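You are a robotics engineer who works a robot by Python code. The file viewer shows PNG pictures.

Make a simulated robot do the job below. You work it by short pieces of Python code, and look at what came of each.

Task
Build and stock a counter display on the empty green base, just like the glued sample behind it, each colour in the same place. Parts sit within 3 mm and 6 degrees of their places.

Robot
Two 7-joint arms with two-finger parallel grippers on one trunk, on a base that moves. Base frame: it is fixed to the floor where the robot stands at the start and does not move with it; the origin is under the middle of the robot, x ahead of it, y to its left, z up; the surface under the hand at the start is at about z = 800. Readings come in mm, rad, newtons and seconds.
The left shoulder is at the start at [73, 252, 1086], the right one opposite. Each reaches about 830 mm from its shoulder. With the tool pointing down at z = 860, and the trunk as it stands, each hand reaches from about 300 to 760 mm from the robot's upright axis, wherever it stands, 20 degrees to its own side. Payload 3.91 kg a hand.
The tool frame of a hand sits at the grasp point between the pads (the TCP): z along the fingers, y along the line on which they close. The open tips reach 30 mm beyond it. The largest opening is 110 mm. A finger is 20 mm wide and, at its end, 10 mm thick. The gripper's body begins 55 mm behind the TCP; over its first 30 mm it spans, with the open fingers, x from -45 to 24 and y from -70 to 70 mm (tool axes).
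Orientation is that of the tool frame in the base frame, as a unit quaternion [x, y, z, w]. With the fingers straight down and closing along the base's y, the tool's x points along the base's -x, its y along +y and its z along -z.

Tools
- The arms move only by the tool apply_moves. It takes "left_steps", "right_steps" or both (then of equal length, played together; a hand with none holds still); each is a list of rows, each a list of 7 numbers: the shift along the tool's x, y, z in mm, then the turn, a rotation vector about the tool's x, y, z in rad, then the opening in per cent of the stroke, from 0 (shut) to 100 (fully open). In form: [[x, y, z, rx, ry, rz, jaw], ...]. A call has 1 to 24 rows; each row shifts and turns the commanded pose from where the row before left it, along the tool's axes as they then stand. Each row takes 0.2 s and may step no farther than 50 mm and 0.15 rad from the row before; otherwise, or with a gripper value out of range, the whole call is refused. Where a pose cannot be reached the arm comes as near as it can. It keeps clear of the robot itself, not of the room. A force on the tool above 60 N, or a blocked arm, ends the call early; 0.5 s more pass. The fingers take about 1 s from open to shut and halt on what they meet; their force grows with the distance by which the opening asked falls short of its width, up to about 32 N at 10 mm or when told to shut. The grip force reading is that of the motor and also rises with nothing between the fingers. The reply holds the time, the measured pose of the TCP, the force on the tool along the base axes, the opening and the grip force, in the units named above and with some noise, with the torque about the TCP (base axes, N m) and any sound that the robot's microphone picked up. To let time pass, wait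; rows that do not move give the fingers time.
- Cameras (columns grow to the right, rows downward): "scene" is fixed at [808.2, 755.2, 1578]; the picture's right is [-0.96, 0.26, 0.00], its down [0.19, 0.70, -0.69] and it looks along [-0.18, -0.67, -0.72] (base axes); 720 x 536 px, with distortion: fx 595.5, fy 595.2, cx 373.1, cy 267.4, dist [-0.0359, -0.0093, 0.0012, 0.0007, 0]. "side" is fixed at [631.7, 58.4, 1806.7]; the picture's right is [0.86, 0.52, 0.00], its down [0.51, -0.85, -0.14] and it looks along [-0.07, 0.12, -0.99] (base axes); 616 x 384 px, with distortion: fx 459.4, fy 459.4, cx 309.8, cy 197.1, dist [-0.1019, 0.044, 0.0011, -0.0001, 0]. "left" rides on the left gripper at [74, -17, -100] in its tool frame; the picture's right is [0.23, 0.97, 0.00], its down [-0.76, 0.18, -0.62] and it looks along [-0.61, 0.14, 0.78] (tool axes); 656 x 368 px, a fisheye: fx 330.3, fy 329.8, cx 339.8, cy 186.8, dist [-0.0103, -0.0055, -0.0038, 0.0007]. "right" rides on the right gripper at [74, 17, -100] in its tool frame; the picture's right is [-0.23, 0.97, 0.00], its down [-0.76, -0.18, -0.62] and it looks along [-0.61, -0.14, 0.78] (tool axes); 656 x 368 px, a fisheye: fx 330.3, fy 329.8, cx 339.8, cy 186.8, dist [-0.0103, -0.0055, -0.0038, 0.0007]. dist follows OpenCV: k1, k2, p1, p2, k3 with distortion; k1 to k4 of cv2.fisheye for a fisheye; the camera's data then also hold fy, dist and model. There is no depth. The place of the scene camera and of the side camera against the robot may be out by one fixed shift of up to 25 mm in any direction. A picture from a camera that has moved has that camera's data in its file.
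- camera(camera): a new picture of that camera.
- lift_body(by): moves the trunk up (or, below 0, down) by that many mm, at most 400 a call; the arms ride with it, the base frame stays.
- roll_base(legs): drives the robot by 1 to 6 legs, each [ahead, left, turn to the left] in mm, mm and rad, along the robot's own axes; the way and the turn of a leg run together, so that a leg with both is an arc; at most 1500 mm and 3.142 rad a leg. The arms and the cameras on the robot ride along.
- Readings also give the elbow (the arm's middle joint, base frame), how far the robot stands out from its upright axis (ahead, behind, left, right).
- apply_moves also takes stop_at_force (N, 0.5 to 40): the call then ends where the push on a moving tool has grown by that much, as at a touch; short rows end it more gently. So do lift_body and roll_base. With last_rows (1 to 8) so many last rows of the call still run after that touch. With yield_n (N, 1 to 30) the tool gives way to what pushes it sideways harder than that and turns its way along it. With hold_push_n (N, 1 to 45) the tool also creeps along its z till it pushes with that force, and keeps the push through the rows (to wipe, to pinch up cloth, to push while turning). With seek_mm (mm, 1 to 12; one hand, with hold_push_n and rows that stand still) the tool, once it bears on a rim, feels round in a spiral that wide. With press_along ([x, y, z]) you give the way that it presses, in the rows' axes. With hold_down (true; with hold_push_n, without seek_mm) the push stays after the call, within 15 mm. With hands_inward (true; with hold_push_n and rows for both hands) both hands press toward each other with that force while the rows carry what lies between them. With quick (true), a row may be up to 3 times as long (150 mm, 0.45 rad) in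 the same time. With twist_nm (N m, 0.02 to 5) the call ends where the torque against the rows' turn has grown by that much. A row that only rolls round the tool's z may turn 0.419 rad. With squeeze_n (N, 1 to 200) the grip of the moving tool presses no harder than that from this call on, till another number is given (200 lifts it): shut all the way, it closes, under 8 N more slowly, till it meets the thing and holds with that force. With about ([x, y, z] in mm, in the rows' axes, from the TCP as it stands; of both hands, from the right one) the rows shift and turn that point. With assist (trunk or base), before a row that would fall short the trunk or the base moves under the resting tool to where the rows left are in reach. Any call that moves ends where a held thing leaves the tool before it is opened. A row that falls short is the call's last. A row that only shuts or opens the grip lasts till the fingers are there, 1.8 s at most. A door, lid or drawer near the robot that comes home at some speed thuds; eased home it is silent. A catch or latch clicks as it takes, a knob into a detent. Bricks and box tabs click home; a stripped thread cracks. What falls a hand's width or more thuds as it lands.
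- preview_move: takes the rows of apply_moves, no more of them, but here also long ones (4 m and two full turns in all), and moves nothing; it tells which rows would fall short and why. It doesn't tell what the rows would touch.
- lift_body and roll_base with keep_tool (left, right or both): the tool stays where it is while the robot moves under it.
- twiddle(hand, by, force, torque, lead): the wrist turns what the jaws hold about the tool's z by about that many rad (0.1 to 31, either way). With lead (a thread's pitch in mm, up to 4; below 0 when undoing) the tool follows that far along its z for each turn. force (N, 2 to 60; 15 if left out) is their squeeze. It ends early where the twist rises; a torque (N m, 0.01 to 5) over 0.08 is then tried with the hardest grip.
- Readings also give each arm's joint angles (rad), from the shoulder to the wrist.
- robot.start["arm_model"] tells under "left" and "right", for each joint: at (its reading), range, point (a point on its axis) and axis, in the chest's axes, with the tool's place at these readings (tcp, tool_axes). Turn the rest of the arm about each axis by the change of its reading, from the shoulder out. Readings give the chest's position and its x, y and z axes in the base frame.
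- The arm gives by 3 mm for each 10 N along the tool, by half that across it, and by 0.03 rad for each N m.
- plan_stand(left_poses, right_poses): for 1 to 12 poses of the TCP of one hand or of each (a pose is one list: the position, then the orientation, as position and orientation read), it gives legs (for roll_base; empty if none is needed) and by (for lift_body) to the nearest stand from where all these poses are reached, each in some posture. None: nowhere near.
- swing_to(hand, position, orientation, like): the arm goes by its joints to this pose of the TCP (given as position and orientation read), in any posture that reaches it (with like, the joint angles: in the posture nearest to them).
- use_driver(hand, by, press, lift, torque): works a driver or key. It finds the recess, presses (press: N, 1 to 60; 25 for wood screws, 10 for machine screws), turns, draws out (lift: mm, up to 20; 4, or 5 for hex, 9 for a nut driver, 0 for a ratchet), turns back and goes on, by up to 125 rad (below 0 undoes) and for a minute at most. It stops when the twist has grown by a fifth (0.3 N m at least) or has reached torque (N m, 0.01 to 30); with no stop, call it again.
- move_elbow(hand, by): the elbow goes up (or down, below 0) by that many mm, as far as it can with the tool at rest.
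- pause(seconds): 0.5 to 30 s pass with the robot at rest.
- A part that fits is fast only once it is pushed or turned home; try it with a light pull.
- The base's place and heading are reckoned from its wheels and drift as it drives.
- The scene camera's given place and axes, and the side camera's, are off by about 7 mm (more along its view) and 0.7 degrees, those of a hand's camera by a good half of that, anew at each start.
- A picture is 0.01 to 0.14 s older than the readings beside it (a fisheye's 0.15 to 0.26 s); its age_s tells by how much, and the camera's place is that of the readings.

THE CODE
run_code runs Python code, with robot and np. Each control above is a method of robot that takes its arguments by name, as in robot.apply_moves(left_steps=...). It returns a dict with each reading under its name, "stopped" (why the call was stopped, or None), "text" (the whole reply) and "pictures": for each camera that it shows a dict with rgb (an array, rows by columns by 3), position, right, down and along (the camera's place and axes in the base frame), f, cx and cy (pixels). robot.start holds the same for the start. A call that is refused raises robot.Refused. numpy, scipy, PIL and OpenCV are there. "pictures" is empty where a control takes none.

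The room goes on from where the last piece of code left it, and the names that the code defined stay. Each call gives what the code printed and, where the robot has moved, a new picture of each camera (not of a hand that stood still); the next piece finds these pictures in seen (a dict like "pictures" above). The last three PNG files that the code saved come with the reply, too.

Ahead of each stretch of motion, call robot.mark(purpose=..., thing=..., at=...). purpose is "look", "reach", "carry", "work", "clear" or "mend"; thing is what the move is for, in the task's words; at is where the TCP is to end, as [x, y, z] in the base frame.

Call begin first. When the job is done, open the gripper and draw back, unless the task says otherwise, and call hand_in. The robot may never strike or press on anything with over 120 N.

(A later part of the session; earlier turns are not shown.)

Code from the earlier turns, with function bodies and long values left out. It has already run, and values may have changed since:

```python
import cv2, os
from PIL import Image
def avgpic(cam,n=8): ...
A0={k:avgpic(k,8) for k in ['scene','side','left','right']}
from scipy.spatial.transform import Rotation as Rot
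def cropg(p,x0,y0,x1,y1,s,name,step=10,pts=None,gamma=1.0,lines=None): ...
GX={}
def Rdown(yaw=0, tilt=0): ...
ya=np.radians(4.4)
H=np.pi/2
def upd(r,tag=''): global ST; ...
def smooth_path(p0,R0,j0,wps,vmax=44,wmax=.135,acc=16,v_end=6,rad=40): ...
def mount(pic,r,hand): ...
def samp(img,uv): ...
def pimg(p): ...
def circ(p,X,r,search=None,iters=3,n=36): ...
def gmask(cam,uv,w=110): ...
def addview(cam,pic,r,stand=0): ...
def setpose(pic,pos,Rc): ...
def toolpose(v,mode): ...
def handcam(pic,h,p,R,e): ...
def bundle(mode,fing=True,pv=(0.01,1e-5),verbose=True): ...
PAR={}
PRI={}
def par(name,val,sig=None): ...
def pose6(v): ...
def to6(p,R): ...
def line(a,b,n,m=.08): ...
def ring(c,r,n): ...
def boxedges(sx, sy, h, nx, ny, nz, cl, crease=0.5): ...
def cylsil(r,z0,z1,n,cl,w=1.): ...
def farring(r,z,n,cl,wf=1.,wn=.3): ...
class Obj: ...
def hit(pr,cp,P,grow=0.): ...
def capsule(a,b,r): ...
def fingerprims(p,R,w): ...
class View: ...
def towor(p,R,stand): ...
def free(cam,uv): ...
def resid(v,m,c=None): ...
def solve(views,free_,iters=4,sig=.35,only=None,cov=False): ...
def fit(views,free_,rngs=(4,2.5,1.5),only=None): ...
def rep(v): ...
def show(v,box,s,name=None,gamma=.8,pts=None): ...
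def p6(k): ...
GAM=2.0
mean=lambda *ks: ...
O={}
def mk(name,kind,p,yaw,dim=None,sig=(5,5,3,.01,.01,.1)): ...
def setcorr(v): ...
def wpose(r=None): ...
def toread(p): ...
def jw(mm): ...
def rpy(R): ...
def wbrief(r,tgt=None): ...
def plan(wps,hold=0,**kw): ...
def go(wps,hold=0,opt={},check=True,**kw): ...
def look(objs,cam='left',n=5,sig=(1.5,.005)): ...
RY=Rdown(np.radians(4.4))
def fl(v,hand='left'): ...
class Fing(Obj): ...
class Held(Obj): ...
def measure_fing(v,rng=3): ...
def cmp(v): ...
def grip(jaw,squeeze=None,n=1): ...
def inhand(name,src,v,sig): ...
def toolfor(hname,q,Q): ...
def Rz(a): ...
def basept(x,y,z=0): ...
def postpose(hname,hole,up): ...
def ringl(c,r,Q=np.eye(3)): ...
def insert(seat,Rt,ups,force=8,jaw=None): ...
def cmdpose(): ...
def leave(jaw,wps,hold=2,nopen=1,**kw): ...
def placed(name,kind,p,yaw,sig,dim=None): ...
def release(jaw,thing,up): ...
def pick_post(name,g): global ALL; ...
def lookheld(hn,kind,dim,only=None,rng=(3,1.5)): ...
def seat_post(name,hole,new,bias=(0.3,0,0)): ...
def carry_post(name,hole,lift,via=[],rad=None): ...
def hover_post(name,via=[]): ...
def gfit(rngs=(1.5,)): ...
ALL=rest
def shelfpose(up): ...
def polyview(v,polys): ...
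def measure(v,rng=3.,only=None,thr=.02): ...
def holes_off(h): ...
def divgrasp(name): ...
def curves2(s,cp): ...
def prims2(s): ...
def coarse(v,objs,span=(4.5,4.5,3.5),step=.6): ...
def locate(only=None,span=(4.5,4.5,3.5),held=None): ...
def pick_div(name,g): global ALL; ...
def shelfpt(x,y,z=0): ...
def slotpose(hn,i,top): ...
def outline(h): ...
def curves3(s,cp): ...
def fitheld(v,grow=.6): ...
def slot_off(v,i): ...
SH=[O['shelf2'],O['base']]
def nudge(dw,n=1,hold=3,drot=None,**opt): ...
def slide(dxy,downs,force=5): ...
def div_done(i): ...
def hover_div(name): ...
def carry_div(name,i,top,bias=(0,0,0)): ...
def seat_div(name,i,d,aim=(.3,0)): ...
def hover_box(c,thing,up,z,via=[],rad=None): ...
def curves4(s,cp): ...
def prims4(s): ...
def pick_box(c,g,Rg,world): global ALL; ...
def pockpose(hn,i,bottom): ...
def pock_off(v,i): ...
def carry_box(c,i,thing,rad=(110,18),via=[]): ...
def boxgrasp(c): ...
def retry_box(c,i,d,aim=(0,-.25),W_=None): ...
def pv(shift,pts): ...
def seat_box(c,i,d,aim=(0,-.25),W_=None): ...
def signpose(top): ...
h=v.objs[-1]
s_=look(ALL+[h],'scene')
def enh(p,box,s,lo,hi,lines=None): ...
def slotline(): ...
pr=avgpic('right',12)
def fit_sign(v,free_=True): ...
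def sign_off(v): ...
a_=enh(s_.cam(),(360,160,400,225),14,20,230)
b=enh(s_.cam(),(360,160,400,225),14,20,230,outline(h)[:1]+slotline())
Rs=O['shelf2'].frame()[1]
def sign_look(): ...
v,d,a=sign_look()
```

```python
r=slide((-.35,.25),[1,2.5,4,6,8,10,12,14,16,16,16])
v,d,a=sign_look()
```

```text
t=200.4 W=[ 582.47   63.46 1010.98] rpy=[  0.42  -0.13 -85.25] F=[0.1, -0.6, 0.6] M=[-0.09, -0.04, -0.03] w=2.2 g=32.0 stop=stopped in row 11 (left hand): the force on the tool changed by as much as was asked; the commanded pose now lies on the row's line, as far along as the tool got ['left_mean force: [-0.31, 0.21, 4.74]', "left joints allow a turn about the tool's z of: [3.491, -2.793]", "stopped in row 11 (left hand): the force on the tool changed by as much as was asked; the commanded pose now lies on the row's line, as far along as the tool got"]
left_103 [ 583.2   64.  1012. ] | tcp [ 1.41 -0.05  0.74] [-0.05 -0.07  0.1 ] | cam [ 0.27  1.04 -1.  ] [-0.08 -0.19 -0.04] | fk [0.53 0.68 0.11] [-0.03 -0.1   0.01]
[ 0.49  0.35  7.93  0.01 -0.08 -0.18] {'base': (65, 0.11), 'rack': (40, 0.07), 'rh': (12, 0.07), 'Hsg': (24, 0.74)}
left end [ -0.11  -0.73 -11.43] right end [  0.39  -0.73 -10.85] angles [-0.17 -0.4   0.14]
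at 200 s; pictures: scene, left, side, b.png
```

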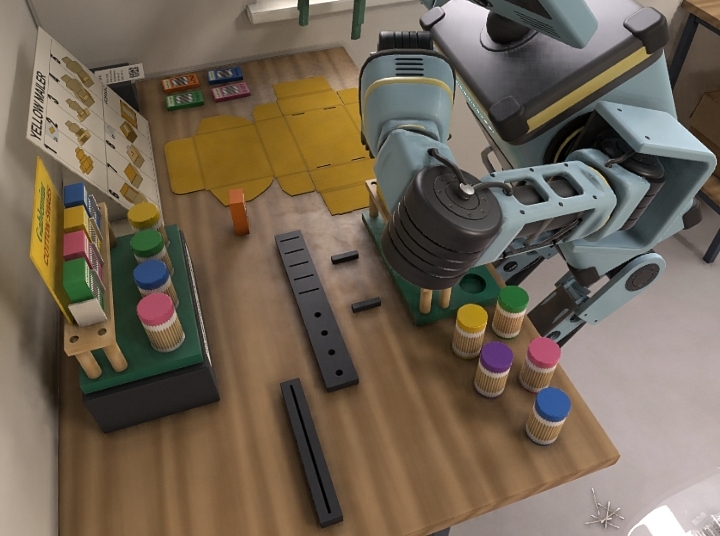

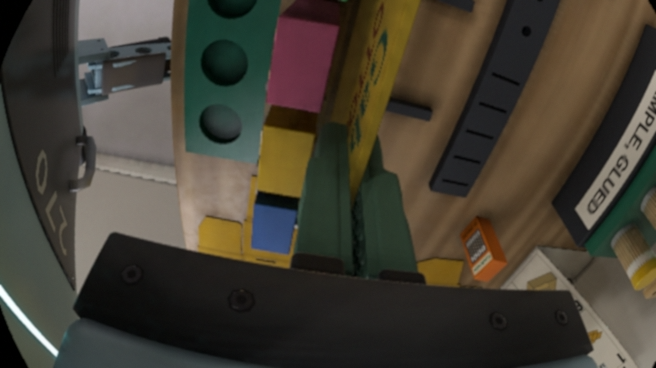

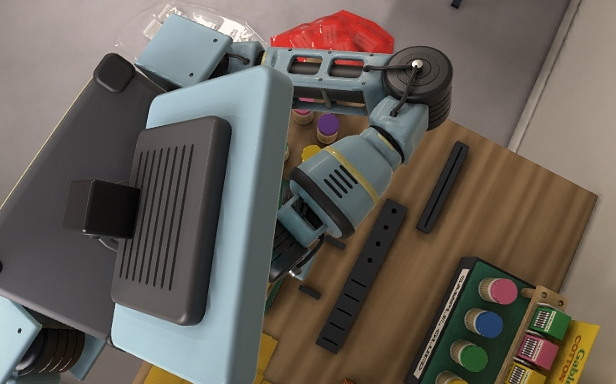

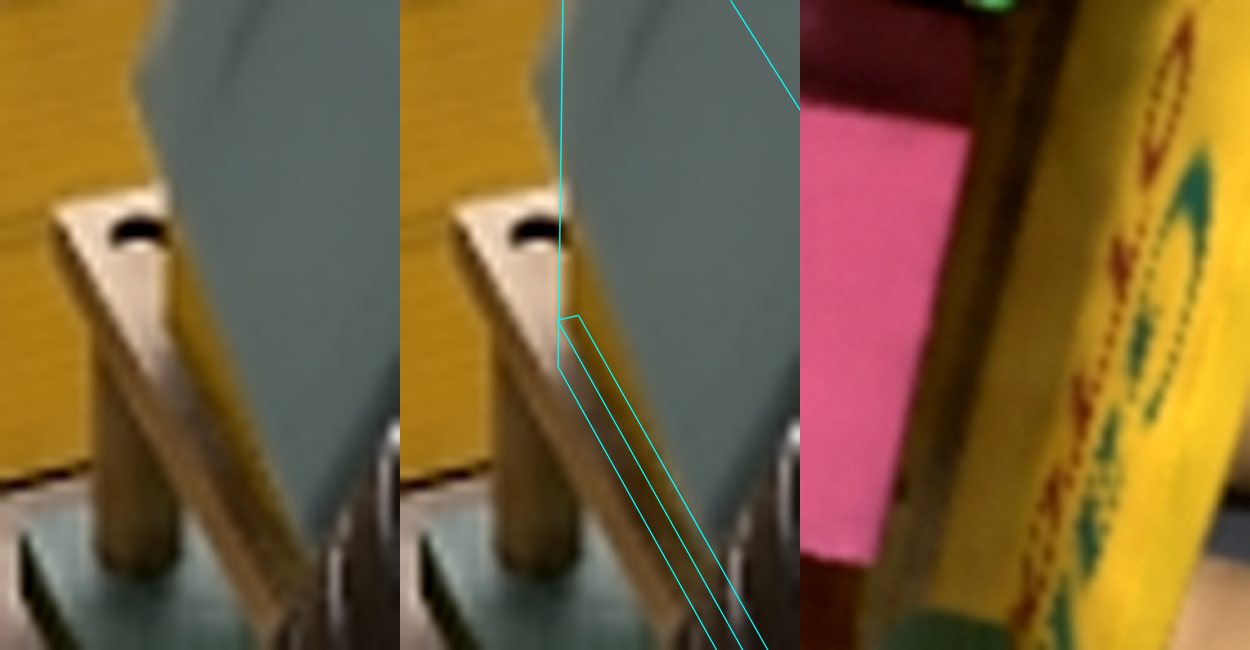

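```python
O['ss']=Obj('ss','thin',to6(*v.objs[-1].frame()),(1.5,1,1,.002,.015,.005),'sg'); ALL.append(O['ss'])
release(jw(20),'sign',50)
def tubgrasp(c): return np.r_[PAR['tub'+c][:2],887.]
g=tubgrasp('Y'); p0,R0=wpose(); RX=R0
robot.mark(purpose='reach',thing='yellow tub',at=toread(g))
r=go([(p0+[0,0,62],R0,jw(20)),(np.array([690,190,1050.]),Rdown(np.radians(-25)),jw(50)),(np.array([g[0]+206,g[1],965]),RY,jw(57))],hold=0,rad=[16,70])
r=upd(robot.roll_base(legs=[[-206,0,0]]),'roll3'); print(r['stopped'],r['robot x, y, heading']); STAND=3; par('S3',PAR['S2'],[4,4,1,.01]); wbrief(r)
```

```text
t=201.0 W=[ 583.16   63.97 1011.88] rpy=[  0.39  -0.07 -85.21] F=[-0.1, 0.7, -1.0] M=[0.02, 0.02, -0.02] w=19.9 g=0.0 stop=None ['left_mean force: [0.11, -0.34, 0.19]', "left joints allow a turn about the tool's z of: [3.491, -2.793]"]
t=204.5 W=[731.91 264.88 963.88] rpy=[-0.05  0.05  4.5 ] F=[0.4, 0.3, -0.4] M=[0.0, -0.02, 0.02] w=56.1 g=0.1 stop=None ["left joints allow a turn about the tool's z of: [4.014, -1.92]"]
   miss [ 0.57 -0.08 -1.12] [-0.05  0.04  0.1 ] q [2.36, 0.981, -1.676, 1.993, 1.745, -1.611, 1.087]
None [56.6, -3.3, 0.0]
t=206.5 W=[519.91 266.1  963.88] rpy=[-0.05 -0.07  4.61] F=[0.2, 0.9, 0.2] M=[-0.01, -0.07, -0.01] w=56.1 g=0.0 stop=None []
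at 206 s; pictures: scene, right, left, side
```

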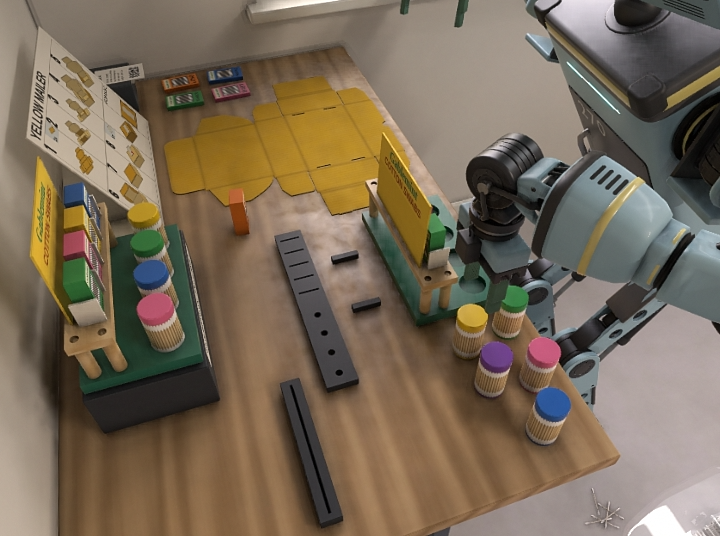

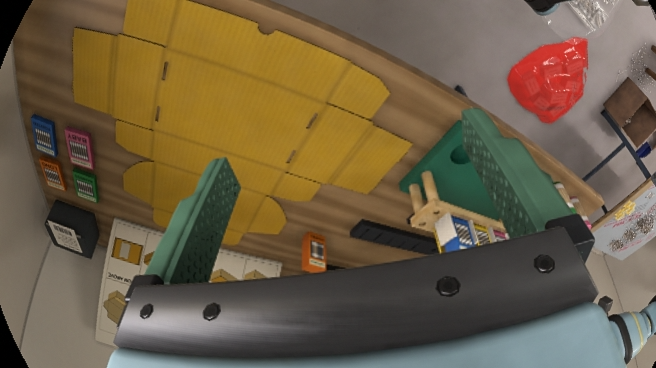

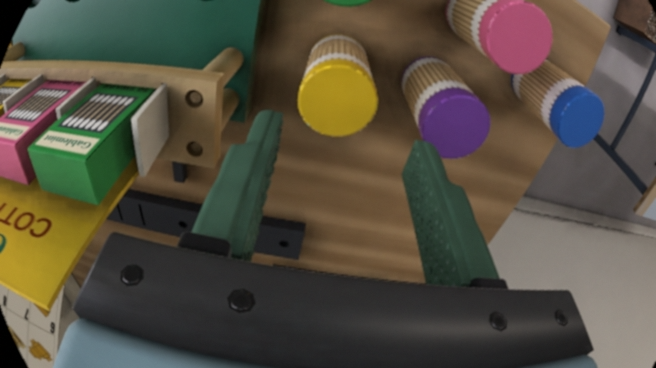

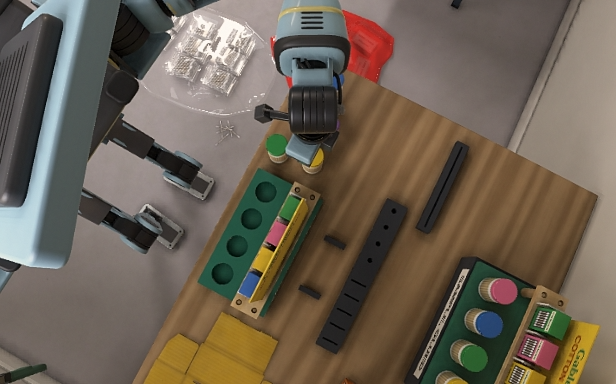

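```python
s_=look(ALL,'scene'); d_=look(ALL,'side')
fit([s_,d_],['ss','shelf2'],(3,2,1.5),only=[O['ss'],O['shelf2']])
pb,Rb=O['base'].frame()
def rel(o,f=None):
    pb,Rb=(f or O['base']).frame(); q,Q=o.frame(); t=to6(Rb.T@(q-pb),Rb.T@Q); return np.r_[t[:3],np.degrees(t[3:])]
print('mine: shelf',rel(O['shelf2']),'sign',rel(O['ss']),rep(s_),rep(d_))
# sample
hc=(GX['SholeLF']+GX['SholeLB'])/2; c0=hc-Rz(ya)@[0,125,0]
SM={}
SM['shelf']=Obj('Sshelf','shelf',[*c0,0,0,ya],(3,3,3,1e-4,1e-4,.01))
SM['base']=Obj('Sbase','base',[*(c0-[0,0,76]),0,0,ya],(3,3,3,1e-4,1e-4,.01))
SM['sign']=Obj('Ssign','thin',[*(c0+Rz(ya)@[19.9,0,124]),0,0,ya-H],(3,3,3,.001,.001,.01),'sg')
for i in range(4):
    SM['b%d'%i]=Obj('Sb%d'%i,'bx',[*(c0+Rz(ya)@[-7,(i-1.5)*53,70]),0,0,ya],(2,2,2,1e-4,1e-4,.01))
    SM['t%d'%i]=Obj('St%d'%i,'tub',[*(c0+Rz(ya)@[-83,(i-1.5)*66,-4]),0,0,0],(2,2,3,1e-4,1e-4,1e-4))
SL=list(SM.values())
w1=View('ss0','scene',A0['scene'],robot.start,SL); w2=View('sd0','side',A0['side'],robot.start,SL)
fit([w1,w2],[o.name for o in SL],(3,2,1.5))
for k,o in SM.items(): print('sample',k,rel(o,SM['shelf'])+[0,0,76.1,0,0,0],rep(w1).get(o.name),rep(w2).get(o.name))
a=show(w1,(20,150,230,400),4); b=show(s_,(350,120,480,330),4); b=np.pad(b,((0,a.shape[0]-b.shape[0]),(0,0),(0,0))); Image.fromarray(np.hstack([a,b])).save('a.png')
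```

```text
mine: shelf [ 0.03  0.02 76.15  0.02 -0.    0.06] sign [ 18.57  -0.12 198.86  -0.08   0.45 -89.86] {'shelf2': (92, 0.21), 'ss': (51, 0.6)} {'shelf2': (83, 0.13), 'ss': (33, 0.68)}
sample shelf [ 0.   0.  76.1  0.  -0.  -0. ] (66, 0.18) (52, 0.1)
sample base [-1.45  0.36 -0.18 -0.    0.    0.14] (75, 0.55) (50, 0.49)
sample sign [ 19.46  -0.42 199.64   0.    -0.   -90.28] (67, 0.11) (25, 0.15)
sample b0 [ -7.76 -79.76 145.41   0.    -0.    -0.04] (58, 0.29) None
sample t0 [-84.42 -98.39  71.37   0.    -0.    -4.64] (52, 0.32) (12, 0.25)
sample b1 [ -8.02 -26.62 145.6    0.    -0.    -0.08] (59, 0.09) (32, 0.11)
sample t1 [-83.71 -32.45  71.37   0.    -0.    -4.64] (55, 0.16) (56, 0.19)
sample b2 [ -7.76  26.51 145.66   0.    -0.     0.21] (60, 0.28) (74, 0.27)
sample t2 [-83.41  33.51  71.31   0.    -0.    -4.64] (57, 0.16) (59, 0.18)
sample b3 [ -7.37  79.54 145.81  -0.    -0.     0.07] (66, 0.2) (69, 0.28)
sample t3 [-83.26  99.48  71.45   0.    -0.    -4.64] (62, 0.22) (60, 0.2)
at 206 s; pictures: a.png
```

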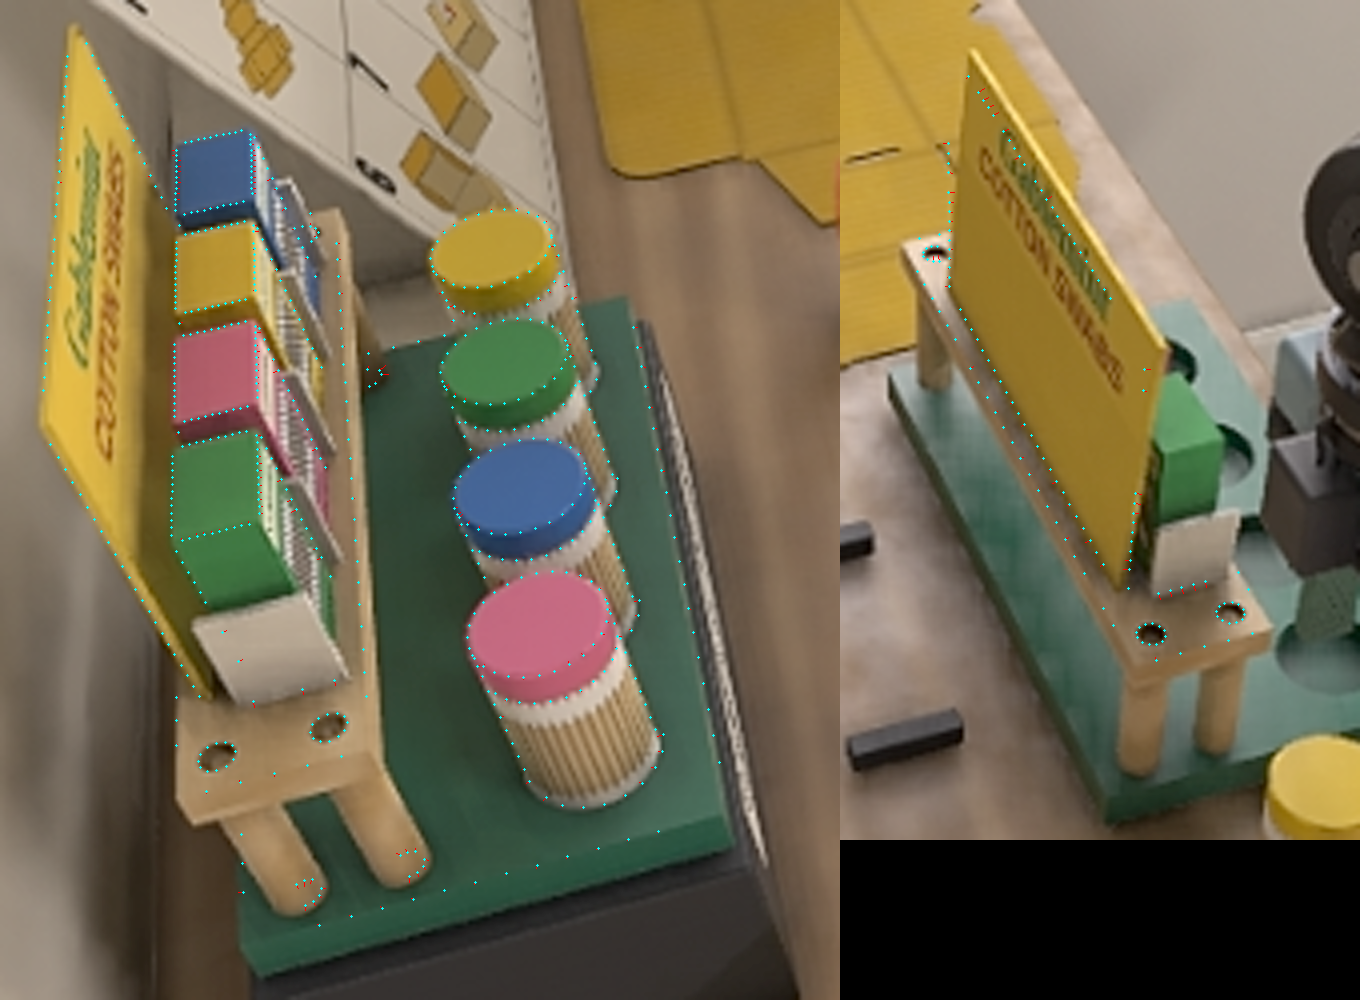

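```python
vt=locate(only=[O[k] for k in('tubY','tubV','tubP','tubB','base','shelf2','rack','rh')],span=(7,6,3.5)); print(rep(vt))
ps,Rs=O['shelf2'].frame()
best=[]
for lean in np.arange(-5,1.1,1.):
    Q=Rs@Rot.from_euler('y',np.radians(lean)).as_matrix()@Rz(-H); q=shelfpt(19.9,0,-4)+Q@[0,0,127]
    par('ss',to6(q,Q),(3,1,1.5,.001,.03,.005))
    fit([s_,d_,vt],['ss'],(2,1.5),only=[O['ss']])
    sc_=sum((np.abs(resid(w,w.meas['ss']))<.4).sum() for w in(s_,d_,vt) if 'ss' in w.meas); best.append((sc_,PAR['ss'].copy())); print(lean,sc_,rel(O['ss']))
PAR['ss'][:]=max(best,key=lambda b:b[0])[1]
for w in(s_,d_,vt): measure(w,1.5,[O['ss']])
q,Q=O['ss'].frame(); print('top',rel(O['ss']),'at shelf',Rb.T@(q+Q@[0,0,-123]-pb),'centre',Rb.T@(q+Q@[0,0,-65.5]-pb))
a=cropg(s_.cam(),350,120,480,330,4,None,lines=outline(O['ss'])); b=cropg(d_.cam(),220,170,340,320,5,None,lines=outline(O['ss'])); b=np.pad(b,((0,a.shape[0]-b.shape[0]),(0,0),(0,0))); Image.fromarray(np.hstack([a,b])).save('a.png')
cropg(vt.cam(),0,40,240,330,4,'b.png',lines=outline(O['ss']));
```

```text
left_107 [521.6 268.  963.4] | tcp [3.14 1.8  0.28] [-0.04 -0.02  0.3 ] | cam [ 1.73  1.69 -1.19] [-0.05 -0.05  0.2 ] | fk [ 2.5   1.06 -0.79] [-0.08 -0.02  0.27]
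{'base': (8, 0.34), 'rack': (14, 0.11), 'tubY': (57, 0.3), 'tubV': (51, 0.23), 'tubP': (41, 0.41), 'tubB': (58, 0.25), 'shelf2': (55, 0.16), 'rh': (12, 0.04)}
-5.0 137 [ 10.19   0.36 201.31   0.06  -4.41 -89.92]
-4.0 138 [ 10.3    0.44 196.1   -0.02  -4.65 -89.91]
-3.0 98 [ 12.8    0.58 200.21   0.05  -2.5  -89.84]
-2.0 100 [ 12.98   0.65 200.56  -0.02  -2.37 -89.87]
-1.0 27 [ 17.7    0.36 197.59   0.07  -0.26 -90.  ]
0.0 44 [ 19.53   0.19 200.01   0.08   0.73 -89.93]
1.0 45 [ 19.68   0.23 199.65  -0.01   0.64 -89.79]
top [ 10.3    0.44 196.1   -0.02  -4.65 -89.91] at shelf [20.26  0.39 73.5 ] centre [ 15.6    0.41 130.81]
at 206 s; pictures: a.png, b.png
```

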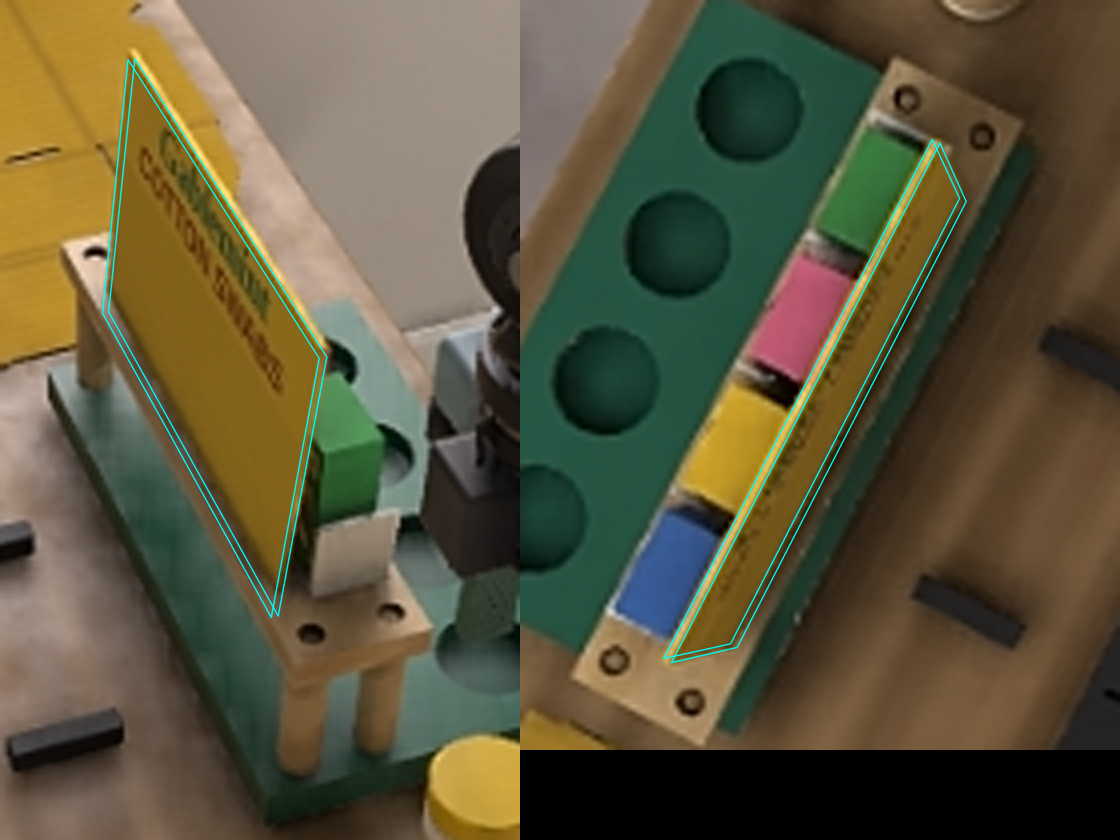

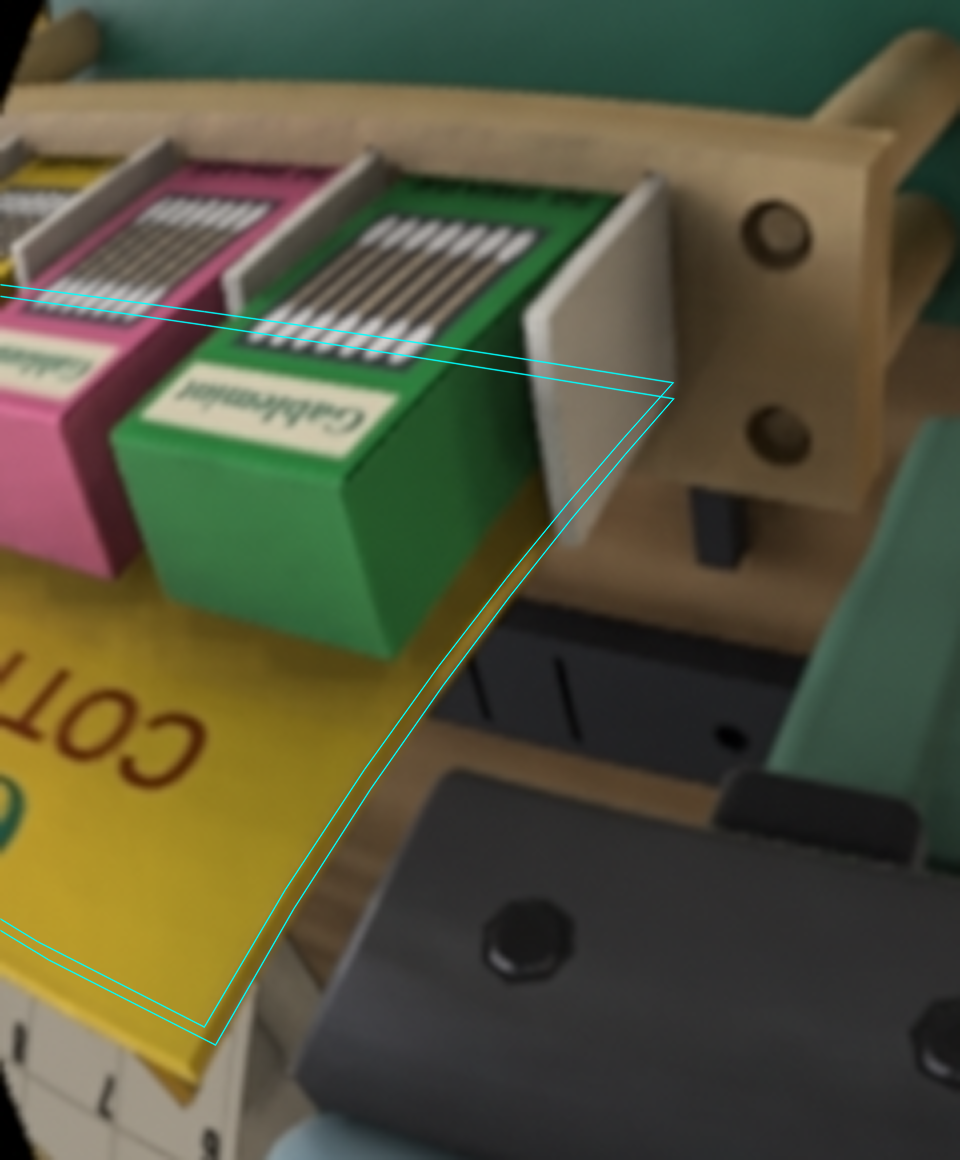

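```python
import inspect
import dis
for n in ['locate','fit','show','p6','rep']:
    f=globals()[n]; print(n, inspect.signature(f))
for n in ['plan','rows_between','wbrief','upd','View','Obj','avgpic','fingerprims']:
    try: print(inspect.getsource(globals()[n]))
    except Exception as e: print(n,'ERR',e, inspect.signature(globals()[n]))
print(PAR['Dtub'] if 'Dtub' in PAR else [k for k in PAR if k.startswith('D')])
print({k:PAR[k].round(1) for k in PAR if k.startswith('tub')})
print(wpose())
v=locate(only=[O['tubY'],O['tubG'],O['tubV'],O['tubP'],O['tubB'],O['shelf2'],O['base']])
print(wpose()[0])
show(v,(0,0,656,368),2,'a.png')
p=robot.camera(camera='scene')['pictures']['scene']; Image.fromarray(cv2.resize(p['rgb'],None,fx=1.6,fy=1.6,interpolation=cv2.INTER_CUBIC)).save('b.png')
p=robot.camera(camera='side')['pictures']['side']; Image.fromarray(cv2.resize(p['rgb'],None,fx=2,fy=2,interpolation=cv2.INTER_CUBIC)).save('c.png')
```

```text
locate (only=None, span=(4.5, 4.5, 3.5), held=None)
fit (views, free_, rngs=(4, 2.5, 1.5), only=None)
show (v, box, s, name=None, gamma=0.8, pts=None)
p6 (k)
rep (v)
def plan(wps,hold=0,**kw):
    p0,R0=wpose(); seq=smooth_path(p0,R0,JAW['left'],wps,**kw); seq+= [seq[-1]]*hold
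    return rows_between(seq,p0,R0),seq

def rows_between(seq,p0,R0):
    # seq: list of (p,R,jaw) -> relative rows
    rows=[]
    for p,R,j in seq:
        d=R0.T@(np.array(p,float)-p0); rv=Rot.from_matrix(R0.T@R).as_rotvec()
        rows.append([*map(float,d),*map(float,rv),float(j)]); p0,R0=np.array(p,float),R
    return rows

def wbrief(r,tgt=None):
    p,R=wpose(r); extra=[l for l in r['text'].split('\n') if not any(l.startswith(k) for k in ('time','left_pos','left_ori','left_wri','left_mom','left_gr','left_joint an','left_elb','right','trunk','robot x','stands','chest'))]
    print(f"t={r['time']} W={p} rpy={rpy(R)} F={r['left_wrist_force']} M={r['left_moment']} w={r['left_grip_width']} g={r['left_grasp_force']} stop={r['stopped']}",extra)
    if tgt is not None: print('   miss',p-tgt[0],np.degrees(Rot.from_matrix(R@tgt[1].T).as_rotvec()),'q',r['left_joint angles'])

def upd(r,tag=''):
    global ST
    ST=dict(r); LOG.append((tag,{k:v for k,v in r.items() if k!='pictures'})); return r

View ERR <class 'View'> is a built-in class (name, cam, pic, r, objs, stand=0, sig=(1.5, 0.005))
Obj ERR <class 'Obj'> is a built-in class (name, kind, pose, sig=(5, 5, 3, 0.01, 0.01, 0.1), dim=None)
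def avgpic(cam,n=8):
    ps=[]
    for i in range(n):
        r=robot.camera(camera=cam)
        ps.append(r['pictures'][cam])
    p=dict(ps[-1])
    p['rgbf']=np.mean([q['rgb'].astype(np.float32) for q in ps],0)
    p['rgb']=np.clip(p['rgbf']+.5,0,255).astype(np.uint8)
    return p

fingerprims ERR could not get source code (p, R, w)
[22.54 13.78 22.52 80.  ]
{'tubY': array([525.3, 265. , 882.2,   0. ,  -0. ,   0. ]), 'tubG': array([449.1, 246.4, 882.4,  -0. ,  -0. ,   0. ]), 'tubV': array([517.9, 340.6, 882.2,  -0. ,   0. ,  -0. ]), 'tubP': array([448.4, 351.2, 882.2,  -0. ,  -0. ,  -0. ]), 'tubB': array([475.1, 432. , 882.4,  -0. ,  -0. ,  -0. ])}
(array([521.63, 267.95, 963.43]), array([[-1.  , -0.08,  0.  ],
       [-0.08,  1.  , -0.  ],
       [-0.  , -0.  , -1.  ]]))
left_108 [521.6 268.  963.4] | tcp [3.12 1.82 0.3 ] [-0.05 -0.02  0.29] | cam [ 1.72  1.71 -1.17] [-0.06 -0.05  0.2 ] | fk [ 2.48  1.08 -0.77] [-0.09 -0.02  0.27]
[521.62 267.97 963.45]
at 206 s; pictures: a.png, b.png, c.png
```

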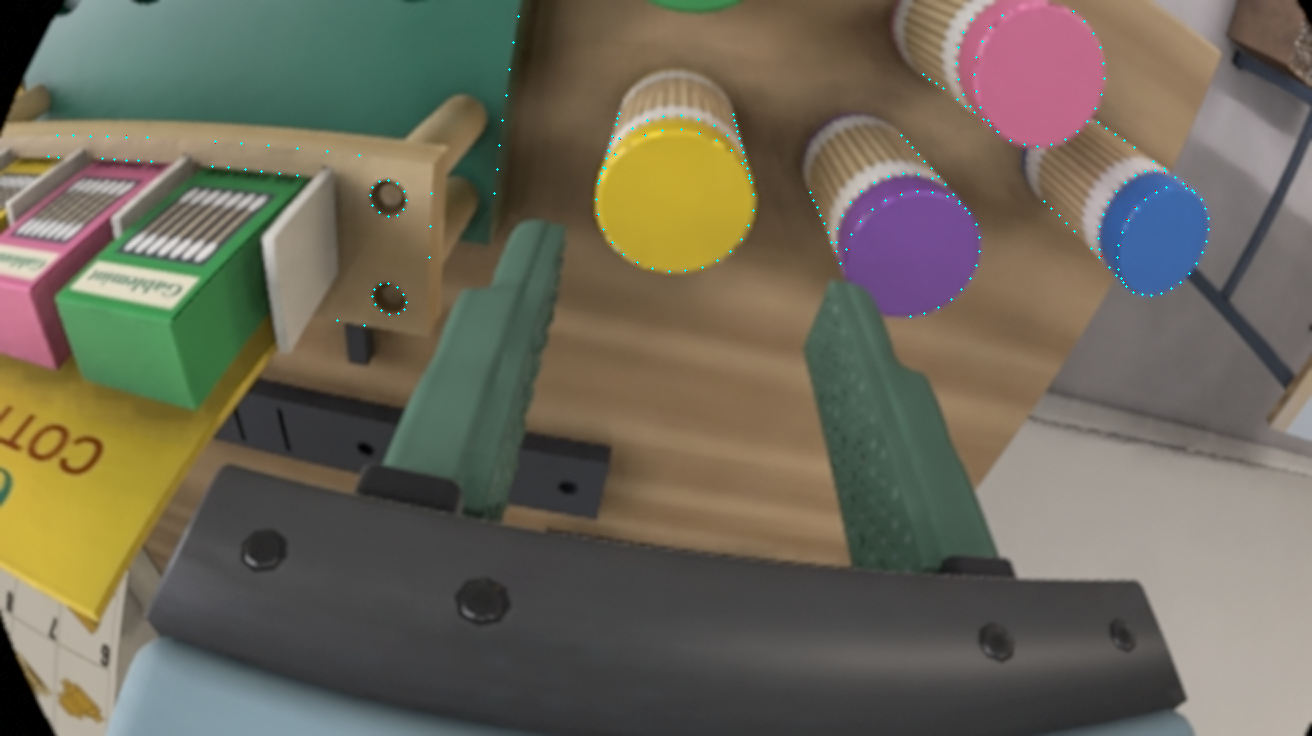

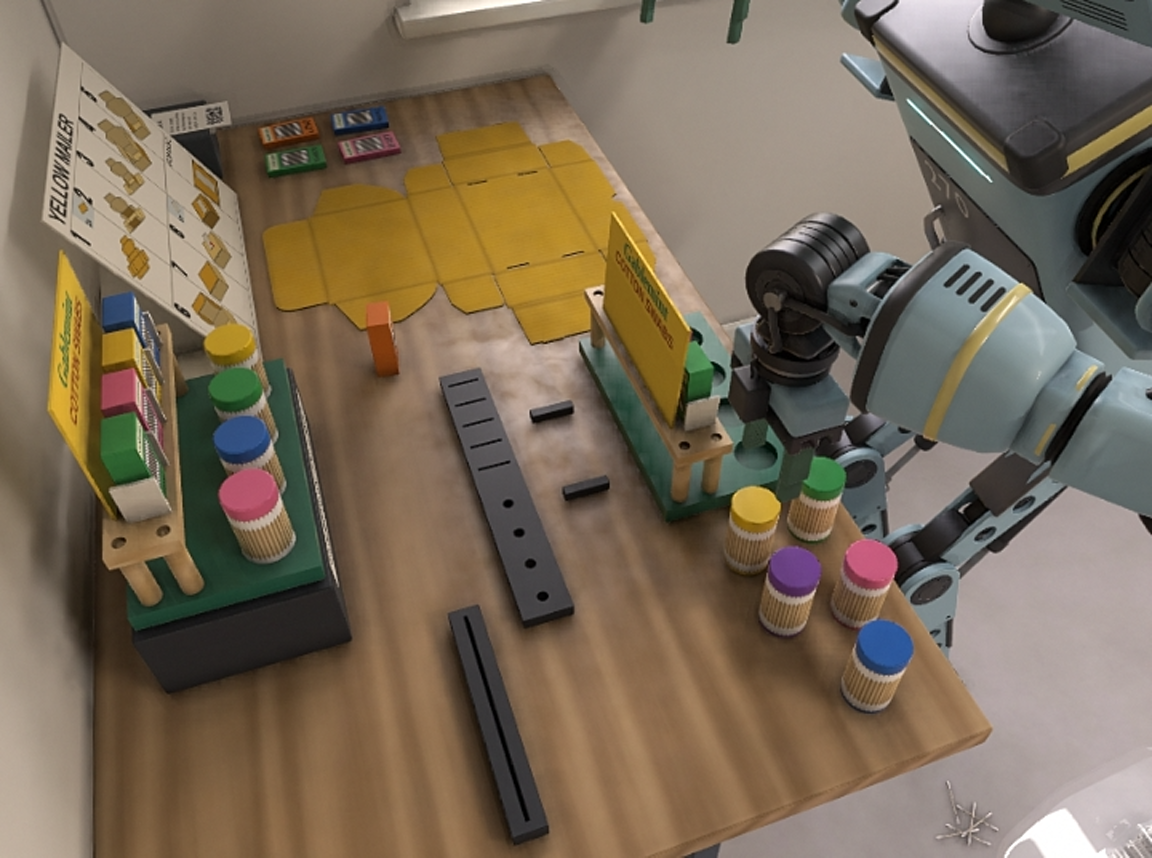

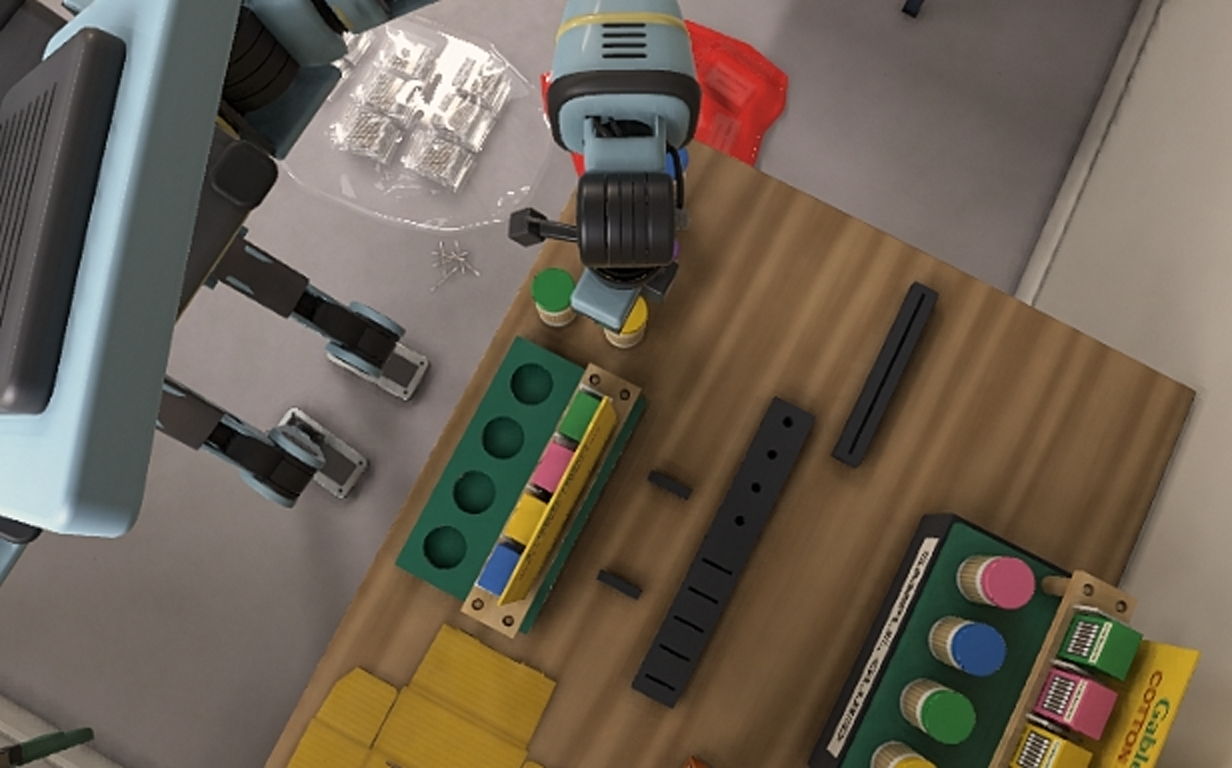

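```python
g=tubgrasp('Y')
robot.mark(purpose='reach',thing='yellow tub',at=toread(g))
r=go([(g+[0,0,35],RY,jw(57)),(g,RY,jw(57))],hold=3,rad=[15],vmax=150)
TUBS=lambda:[O['tub'+c] for c in 'YGVPB' if any(O['tub'+c] is a for a in ALL)]
v=locate(only=TUBS()+[O['shelf2'],O['base']])
print(wpose()[0]-g)
show(v,(0,0,656,368),2,'a.png')
```

```text
t=207.9 W=[527.23 264.39 888.85] rpy=[-0.05 -0.01  4.35] F=[0.2, 0.2, 0.6] M=[-0.01, 0.01, 0.01] w=56.1 g=0.1 stop=None ['left_mean force: [-0.01, -0.11, -0.25]', "left joints allow a turn about the tool's z of: [4.014, -1.92]"]
   miss [ 1.88 -0.57  1.85] [-0.05 -0.02 -0.05] q [2.211, 0.972, -1.724, 2.002, 1.597, -1.487, 1.093]
left_109 [523.  264.1 888.9] | tcp [-1.15  1.55  0.34] [-0.13 -0.05  0.16] | cam [-1.84  1.52 -0.26] [-0.18 -0.14  0.12] | fk [0.26 0.32 0.58] [-0.2  -0.08  0.14]
[-2.39 -0.85  1.89]
at 208 s; pictures: scene, left, side, a.png
```

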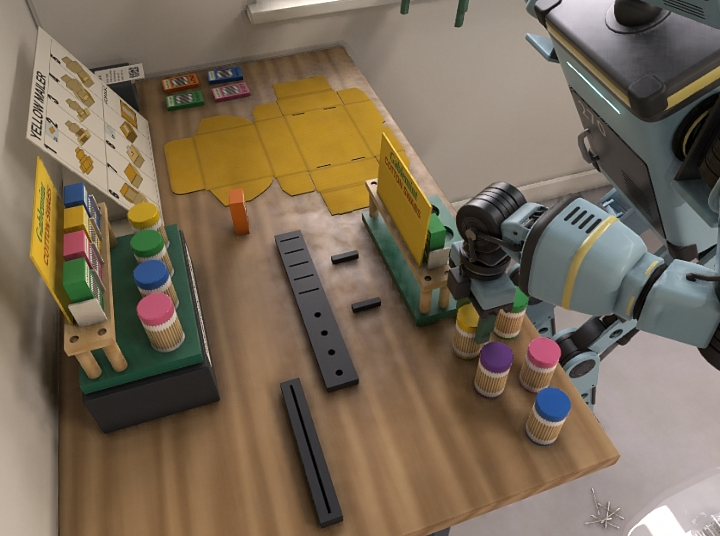

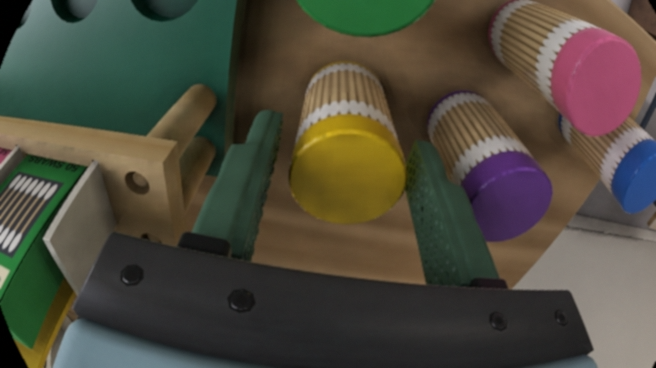

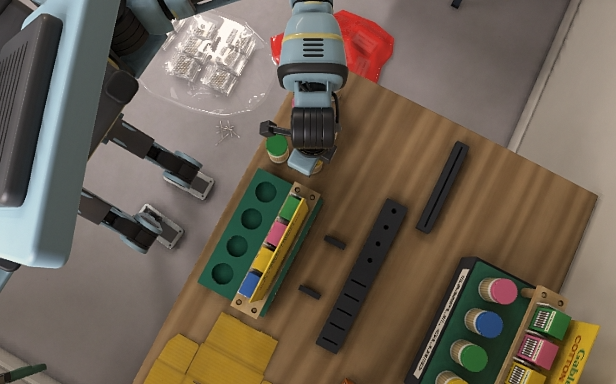

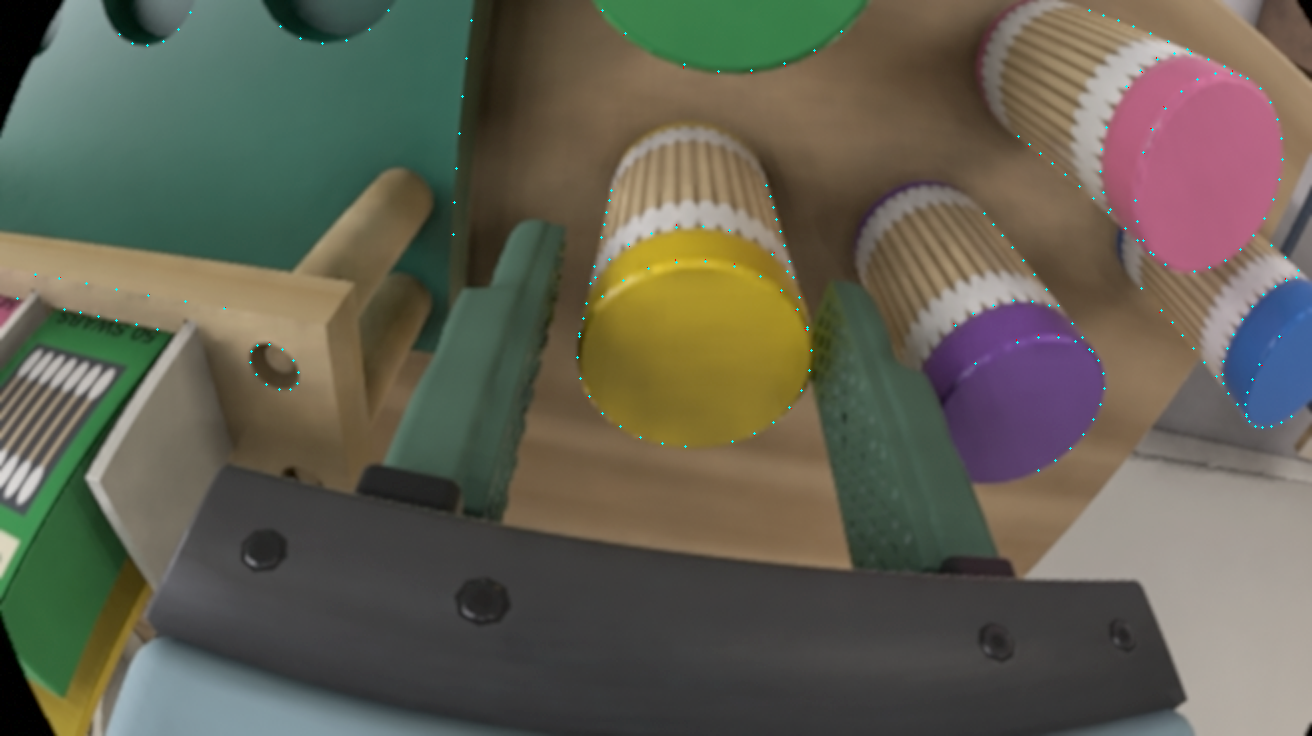

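```python
r=grip(0,squeeze=20)
r=upd(robot.pause(seconds=0.5)) if False else r
v=look(list(ALL))
fit([v],['V'+v.name],(3,2,1.5),only=[O[k] for k in('tubG','tubV','tubP','tubB','shelf2','base')]); rep(v)
ALL[:]=[a for a in ALL if a is not O['tubY']]
v.objs=list(ALL)
h=inhand('hY',O['tubY'],v,(3,3,2,.03,.03,1e-4)); v.objs.append(h); print('prior',PAR['hY'])
fitheld(v); print(p6('hY'))
show(v,(180,0,520,260),3,'a.png')
```

```text
t=208.9 W=[522.95 264.21 888.89] rpy=[-0.14 -0.04  4.22] F=[1.5, 0.4, 0.2] M=[-0.05, -0.01, 0.02] w=44.8 g=18.4 stop=None ['left_mean force: [-0.04, 0.09, 0.01]', "left joints allow a turn about the tool's z of: [4.014, -1.92]"]
prior [ 2.01  0.68 -6.38  0.   -0.   -0.08]
[ 2.    0.55 -6.53 -0.6  -0.42 -4.34]
at 209 s; pictures: scene, left, side, a.png
```

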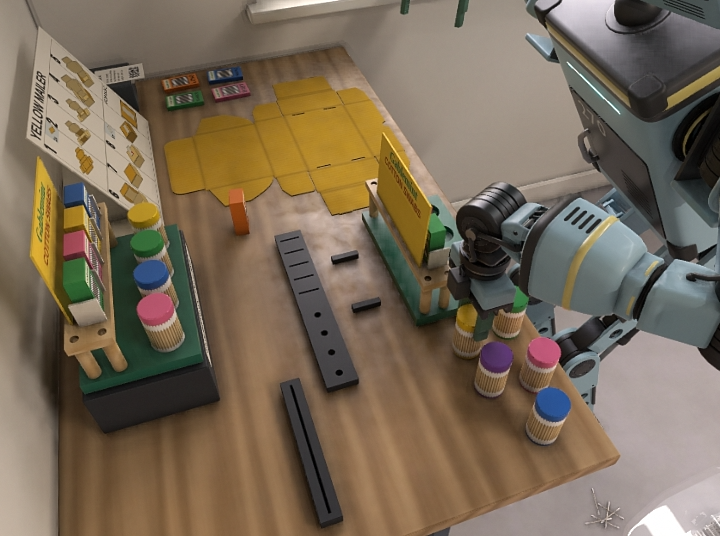

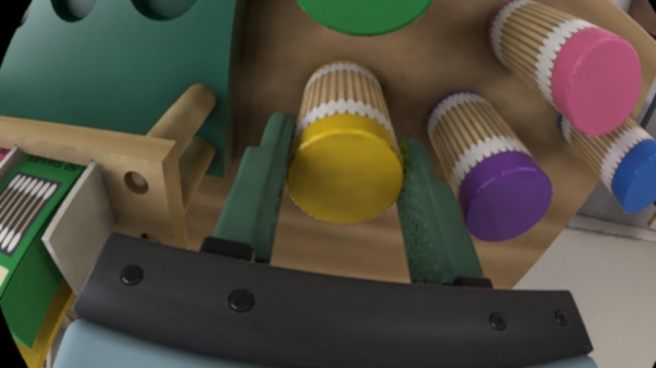

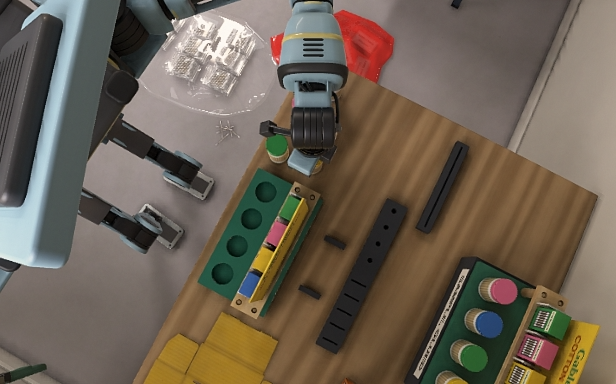

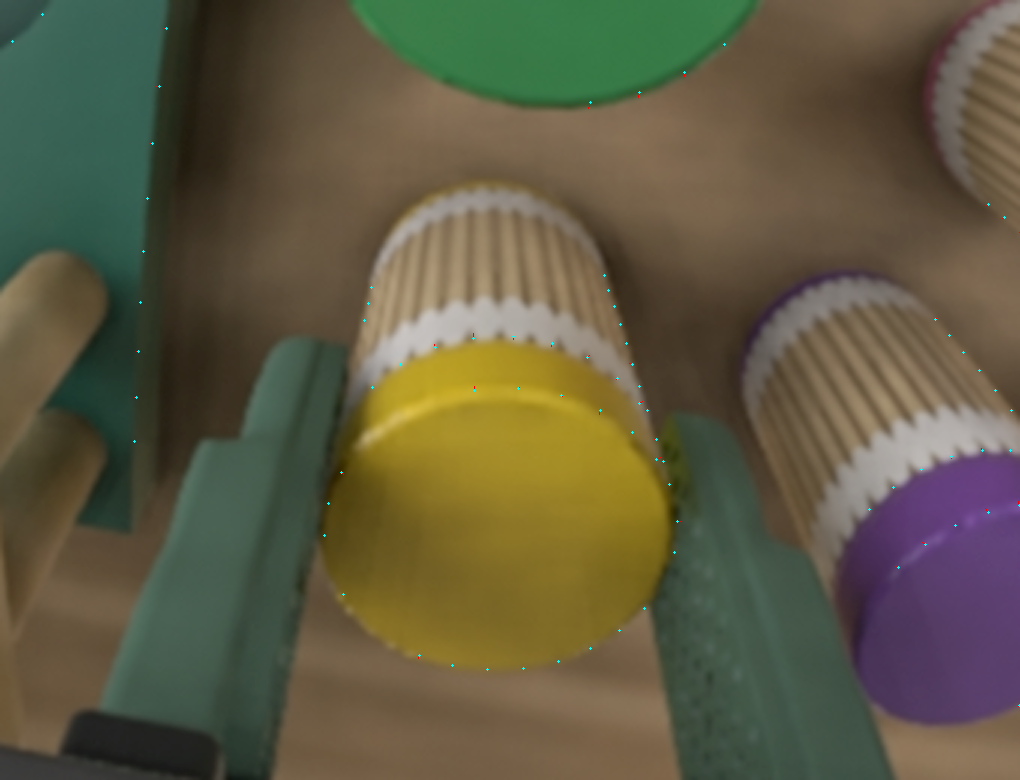

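```python
TH=81.3
def well(i,z=0): return basept(-83,(i-1.5)*66,z)
def tubtool(c,i,up):   # TCP so that the tub's foot is 'up' over the rim of well i
    a=PAR['h'+c][:3]; Rb=RY@Rdown(0).T
    return well(i)+[0,0,up+TH]-Rb@a
print([well(i) for i in range(4)], PAR['Dbase'] if 'Dbase' in PAR else None)
PAR['hY'][3:5]=0
p0=wpose()[0]; t=tubtool('Y',0,12)
robot.mark(purpose='carry',thing='yellow tub',at=toread(tubtool('Y',0,-10)))
wps=[(p0+[-2,0,102],RY,0),(np.r_[basept(-92,140)[:2],p0[2]+102],RY,0),(t+[-2,0,38],RY,0),(t,RY,0)]
rows,seq=plan(wps,3,rad=[18,40,25],vmax=220)
for s in seq: print(s[0].round(0))
r=go(wps,hold=3,rad=[18,40,25],vmax=220)
v=locate(only=[O['shelf2'],O['base']],held=('hY','tub','tub'))
print(wpose()[0]-t)
show(v,(0,0,656,368),2,'a.png')
```

```text
[array([489.17, -42.47, 820.94]), array([484.12,  23.34, 820.94]), array([479.06,  89.15, 820.94]), array([474.01, 154.95, 820.94])] [160.07 280.3  -43.06   5.24 -82.96  66.    23.31]
[523. 264. 903.]
[522. 264. 932.]
[521. 264. 978.]
[486. 223. 991.]
[466. 151. 985.]
[474.  75. 975.]
[480.  15. 967.]
[484. -30. 959.]
[486. -43. 935.]
[487. -43. 921.]
[487. -43. 921.]
[487. -43. 921.]
[487. -43. 921.]
Traceback (most recent call last):
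  File "code89", line 13, in <module>
    r=go(wps,hold=3,rad=[18,40,25],vmax=220)
  File "code23", line 23, in go
    r=upd(robot.apply_moves(left_steps=rows,**opt)); JAW['left']=rows[-1][6]; wbrief(r,seq[-1]); return r
          ~~~~~~~~~~~~~~~~~^^^^^^^^^^^^^^^^^^^^^^^
Refused: row 4 steps farther than a row can; nothing moved
at 209 s; pictures: scene, side
```

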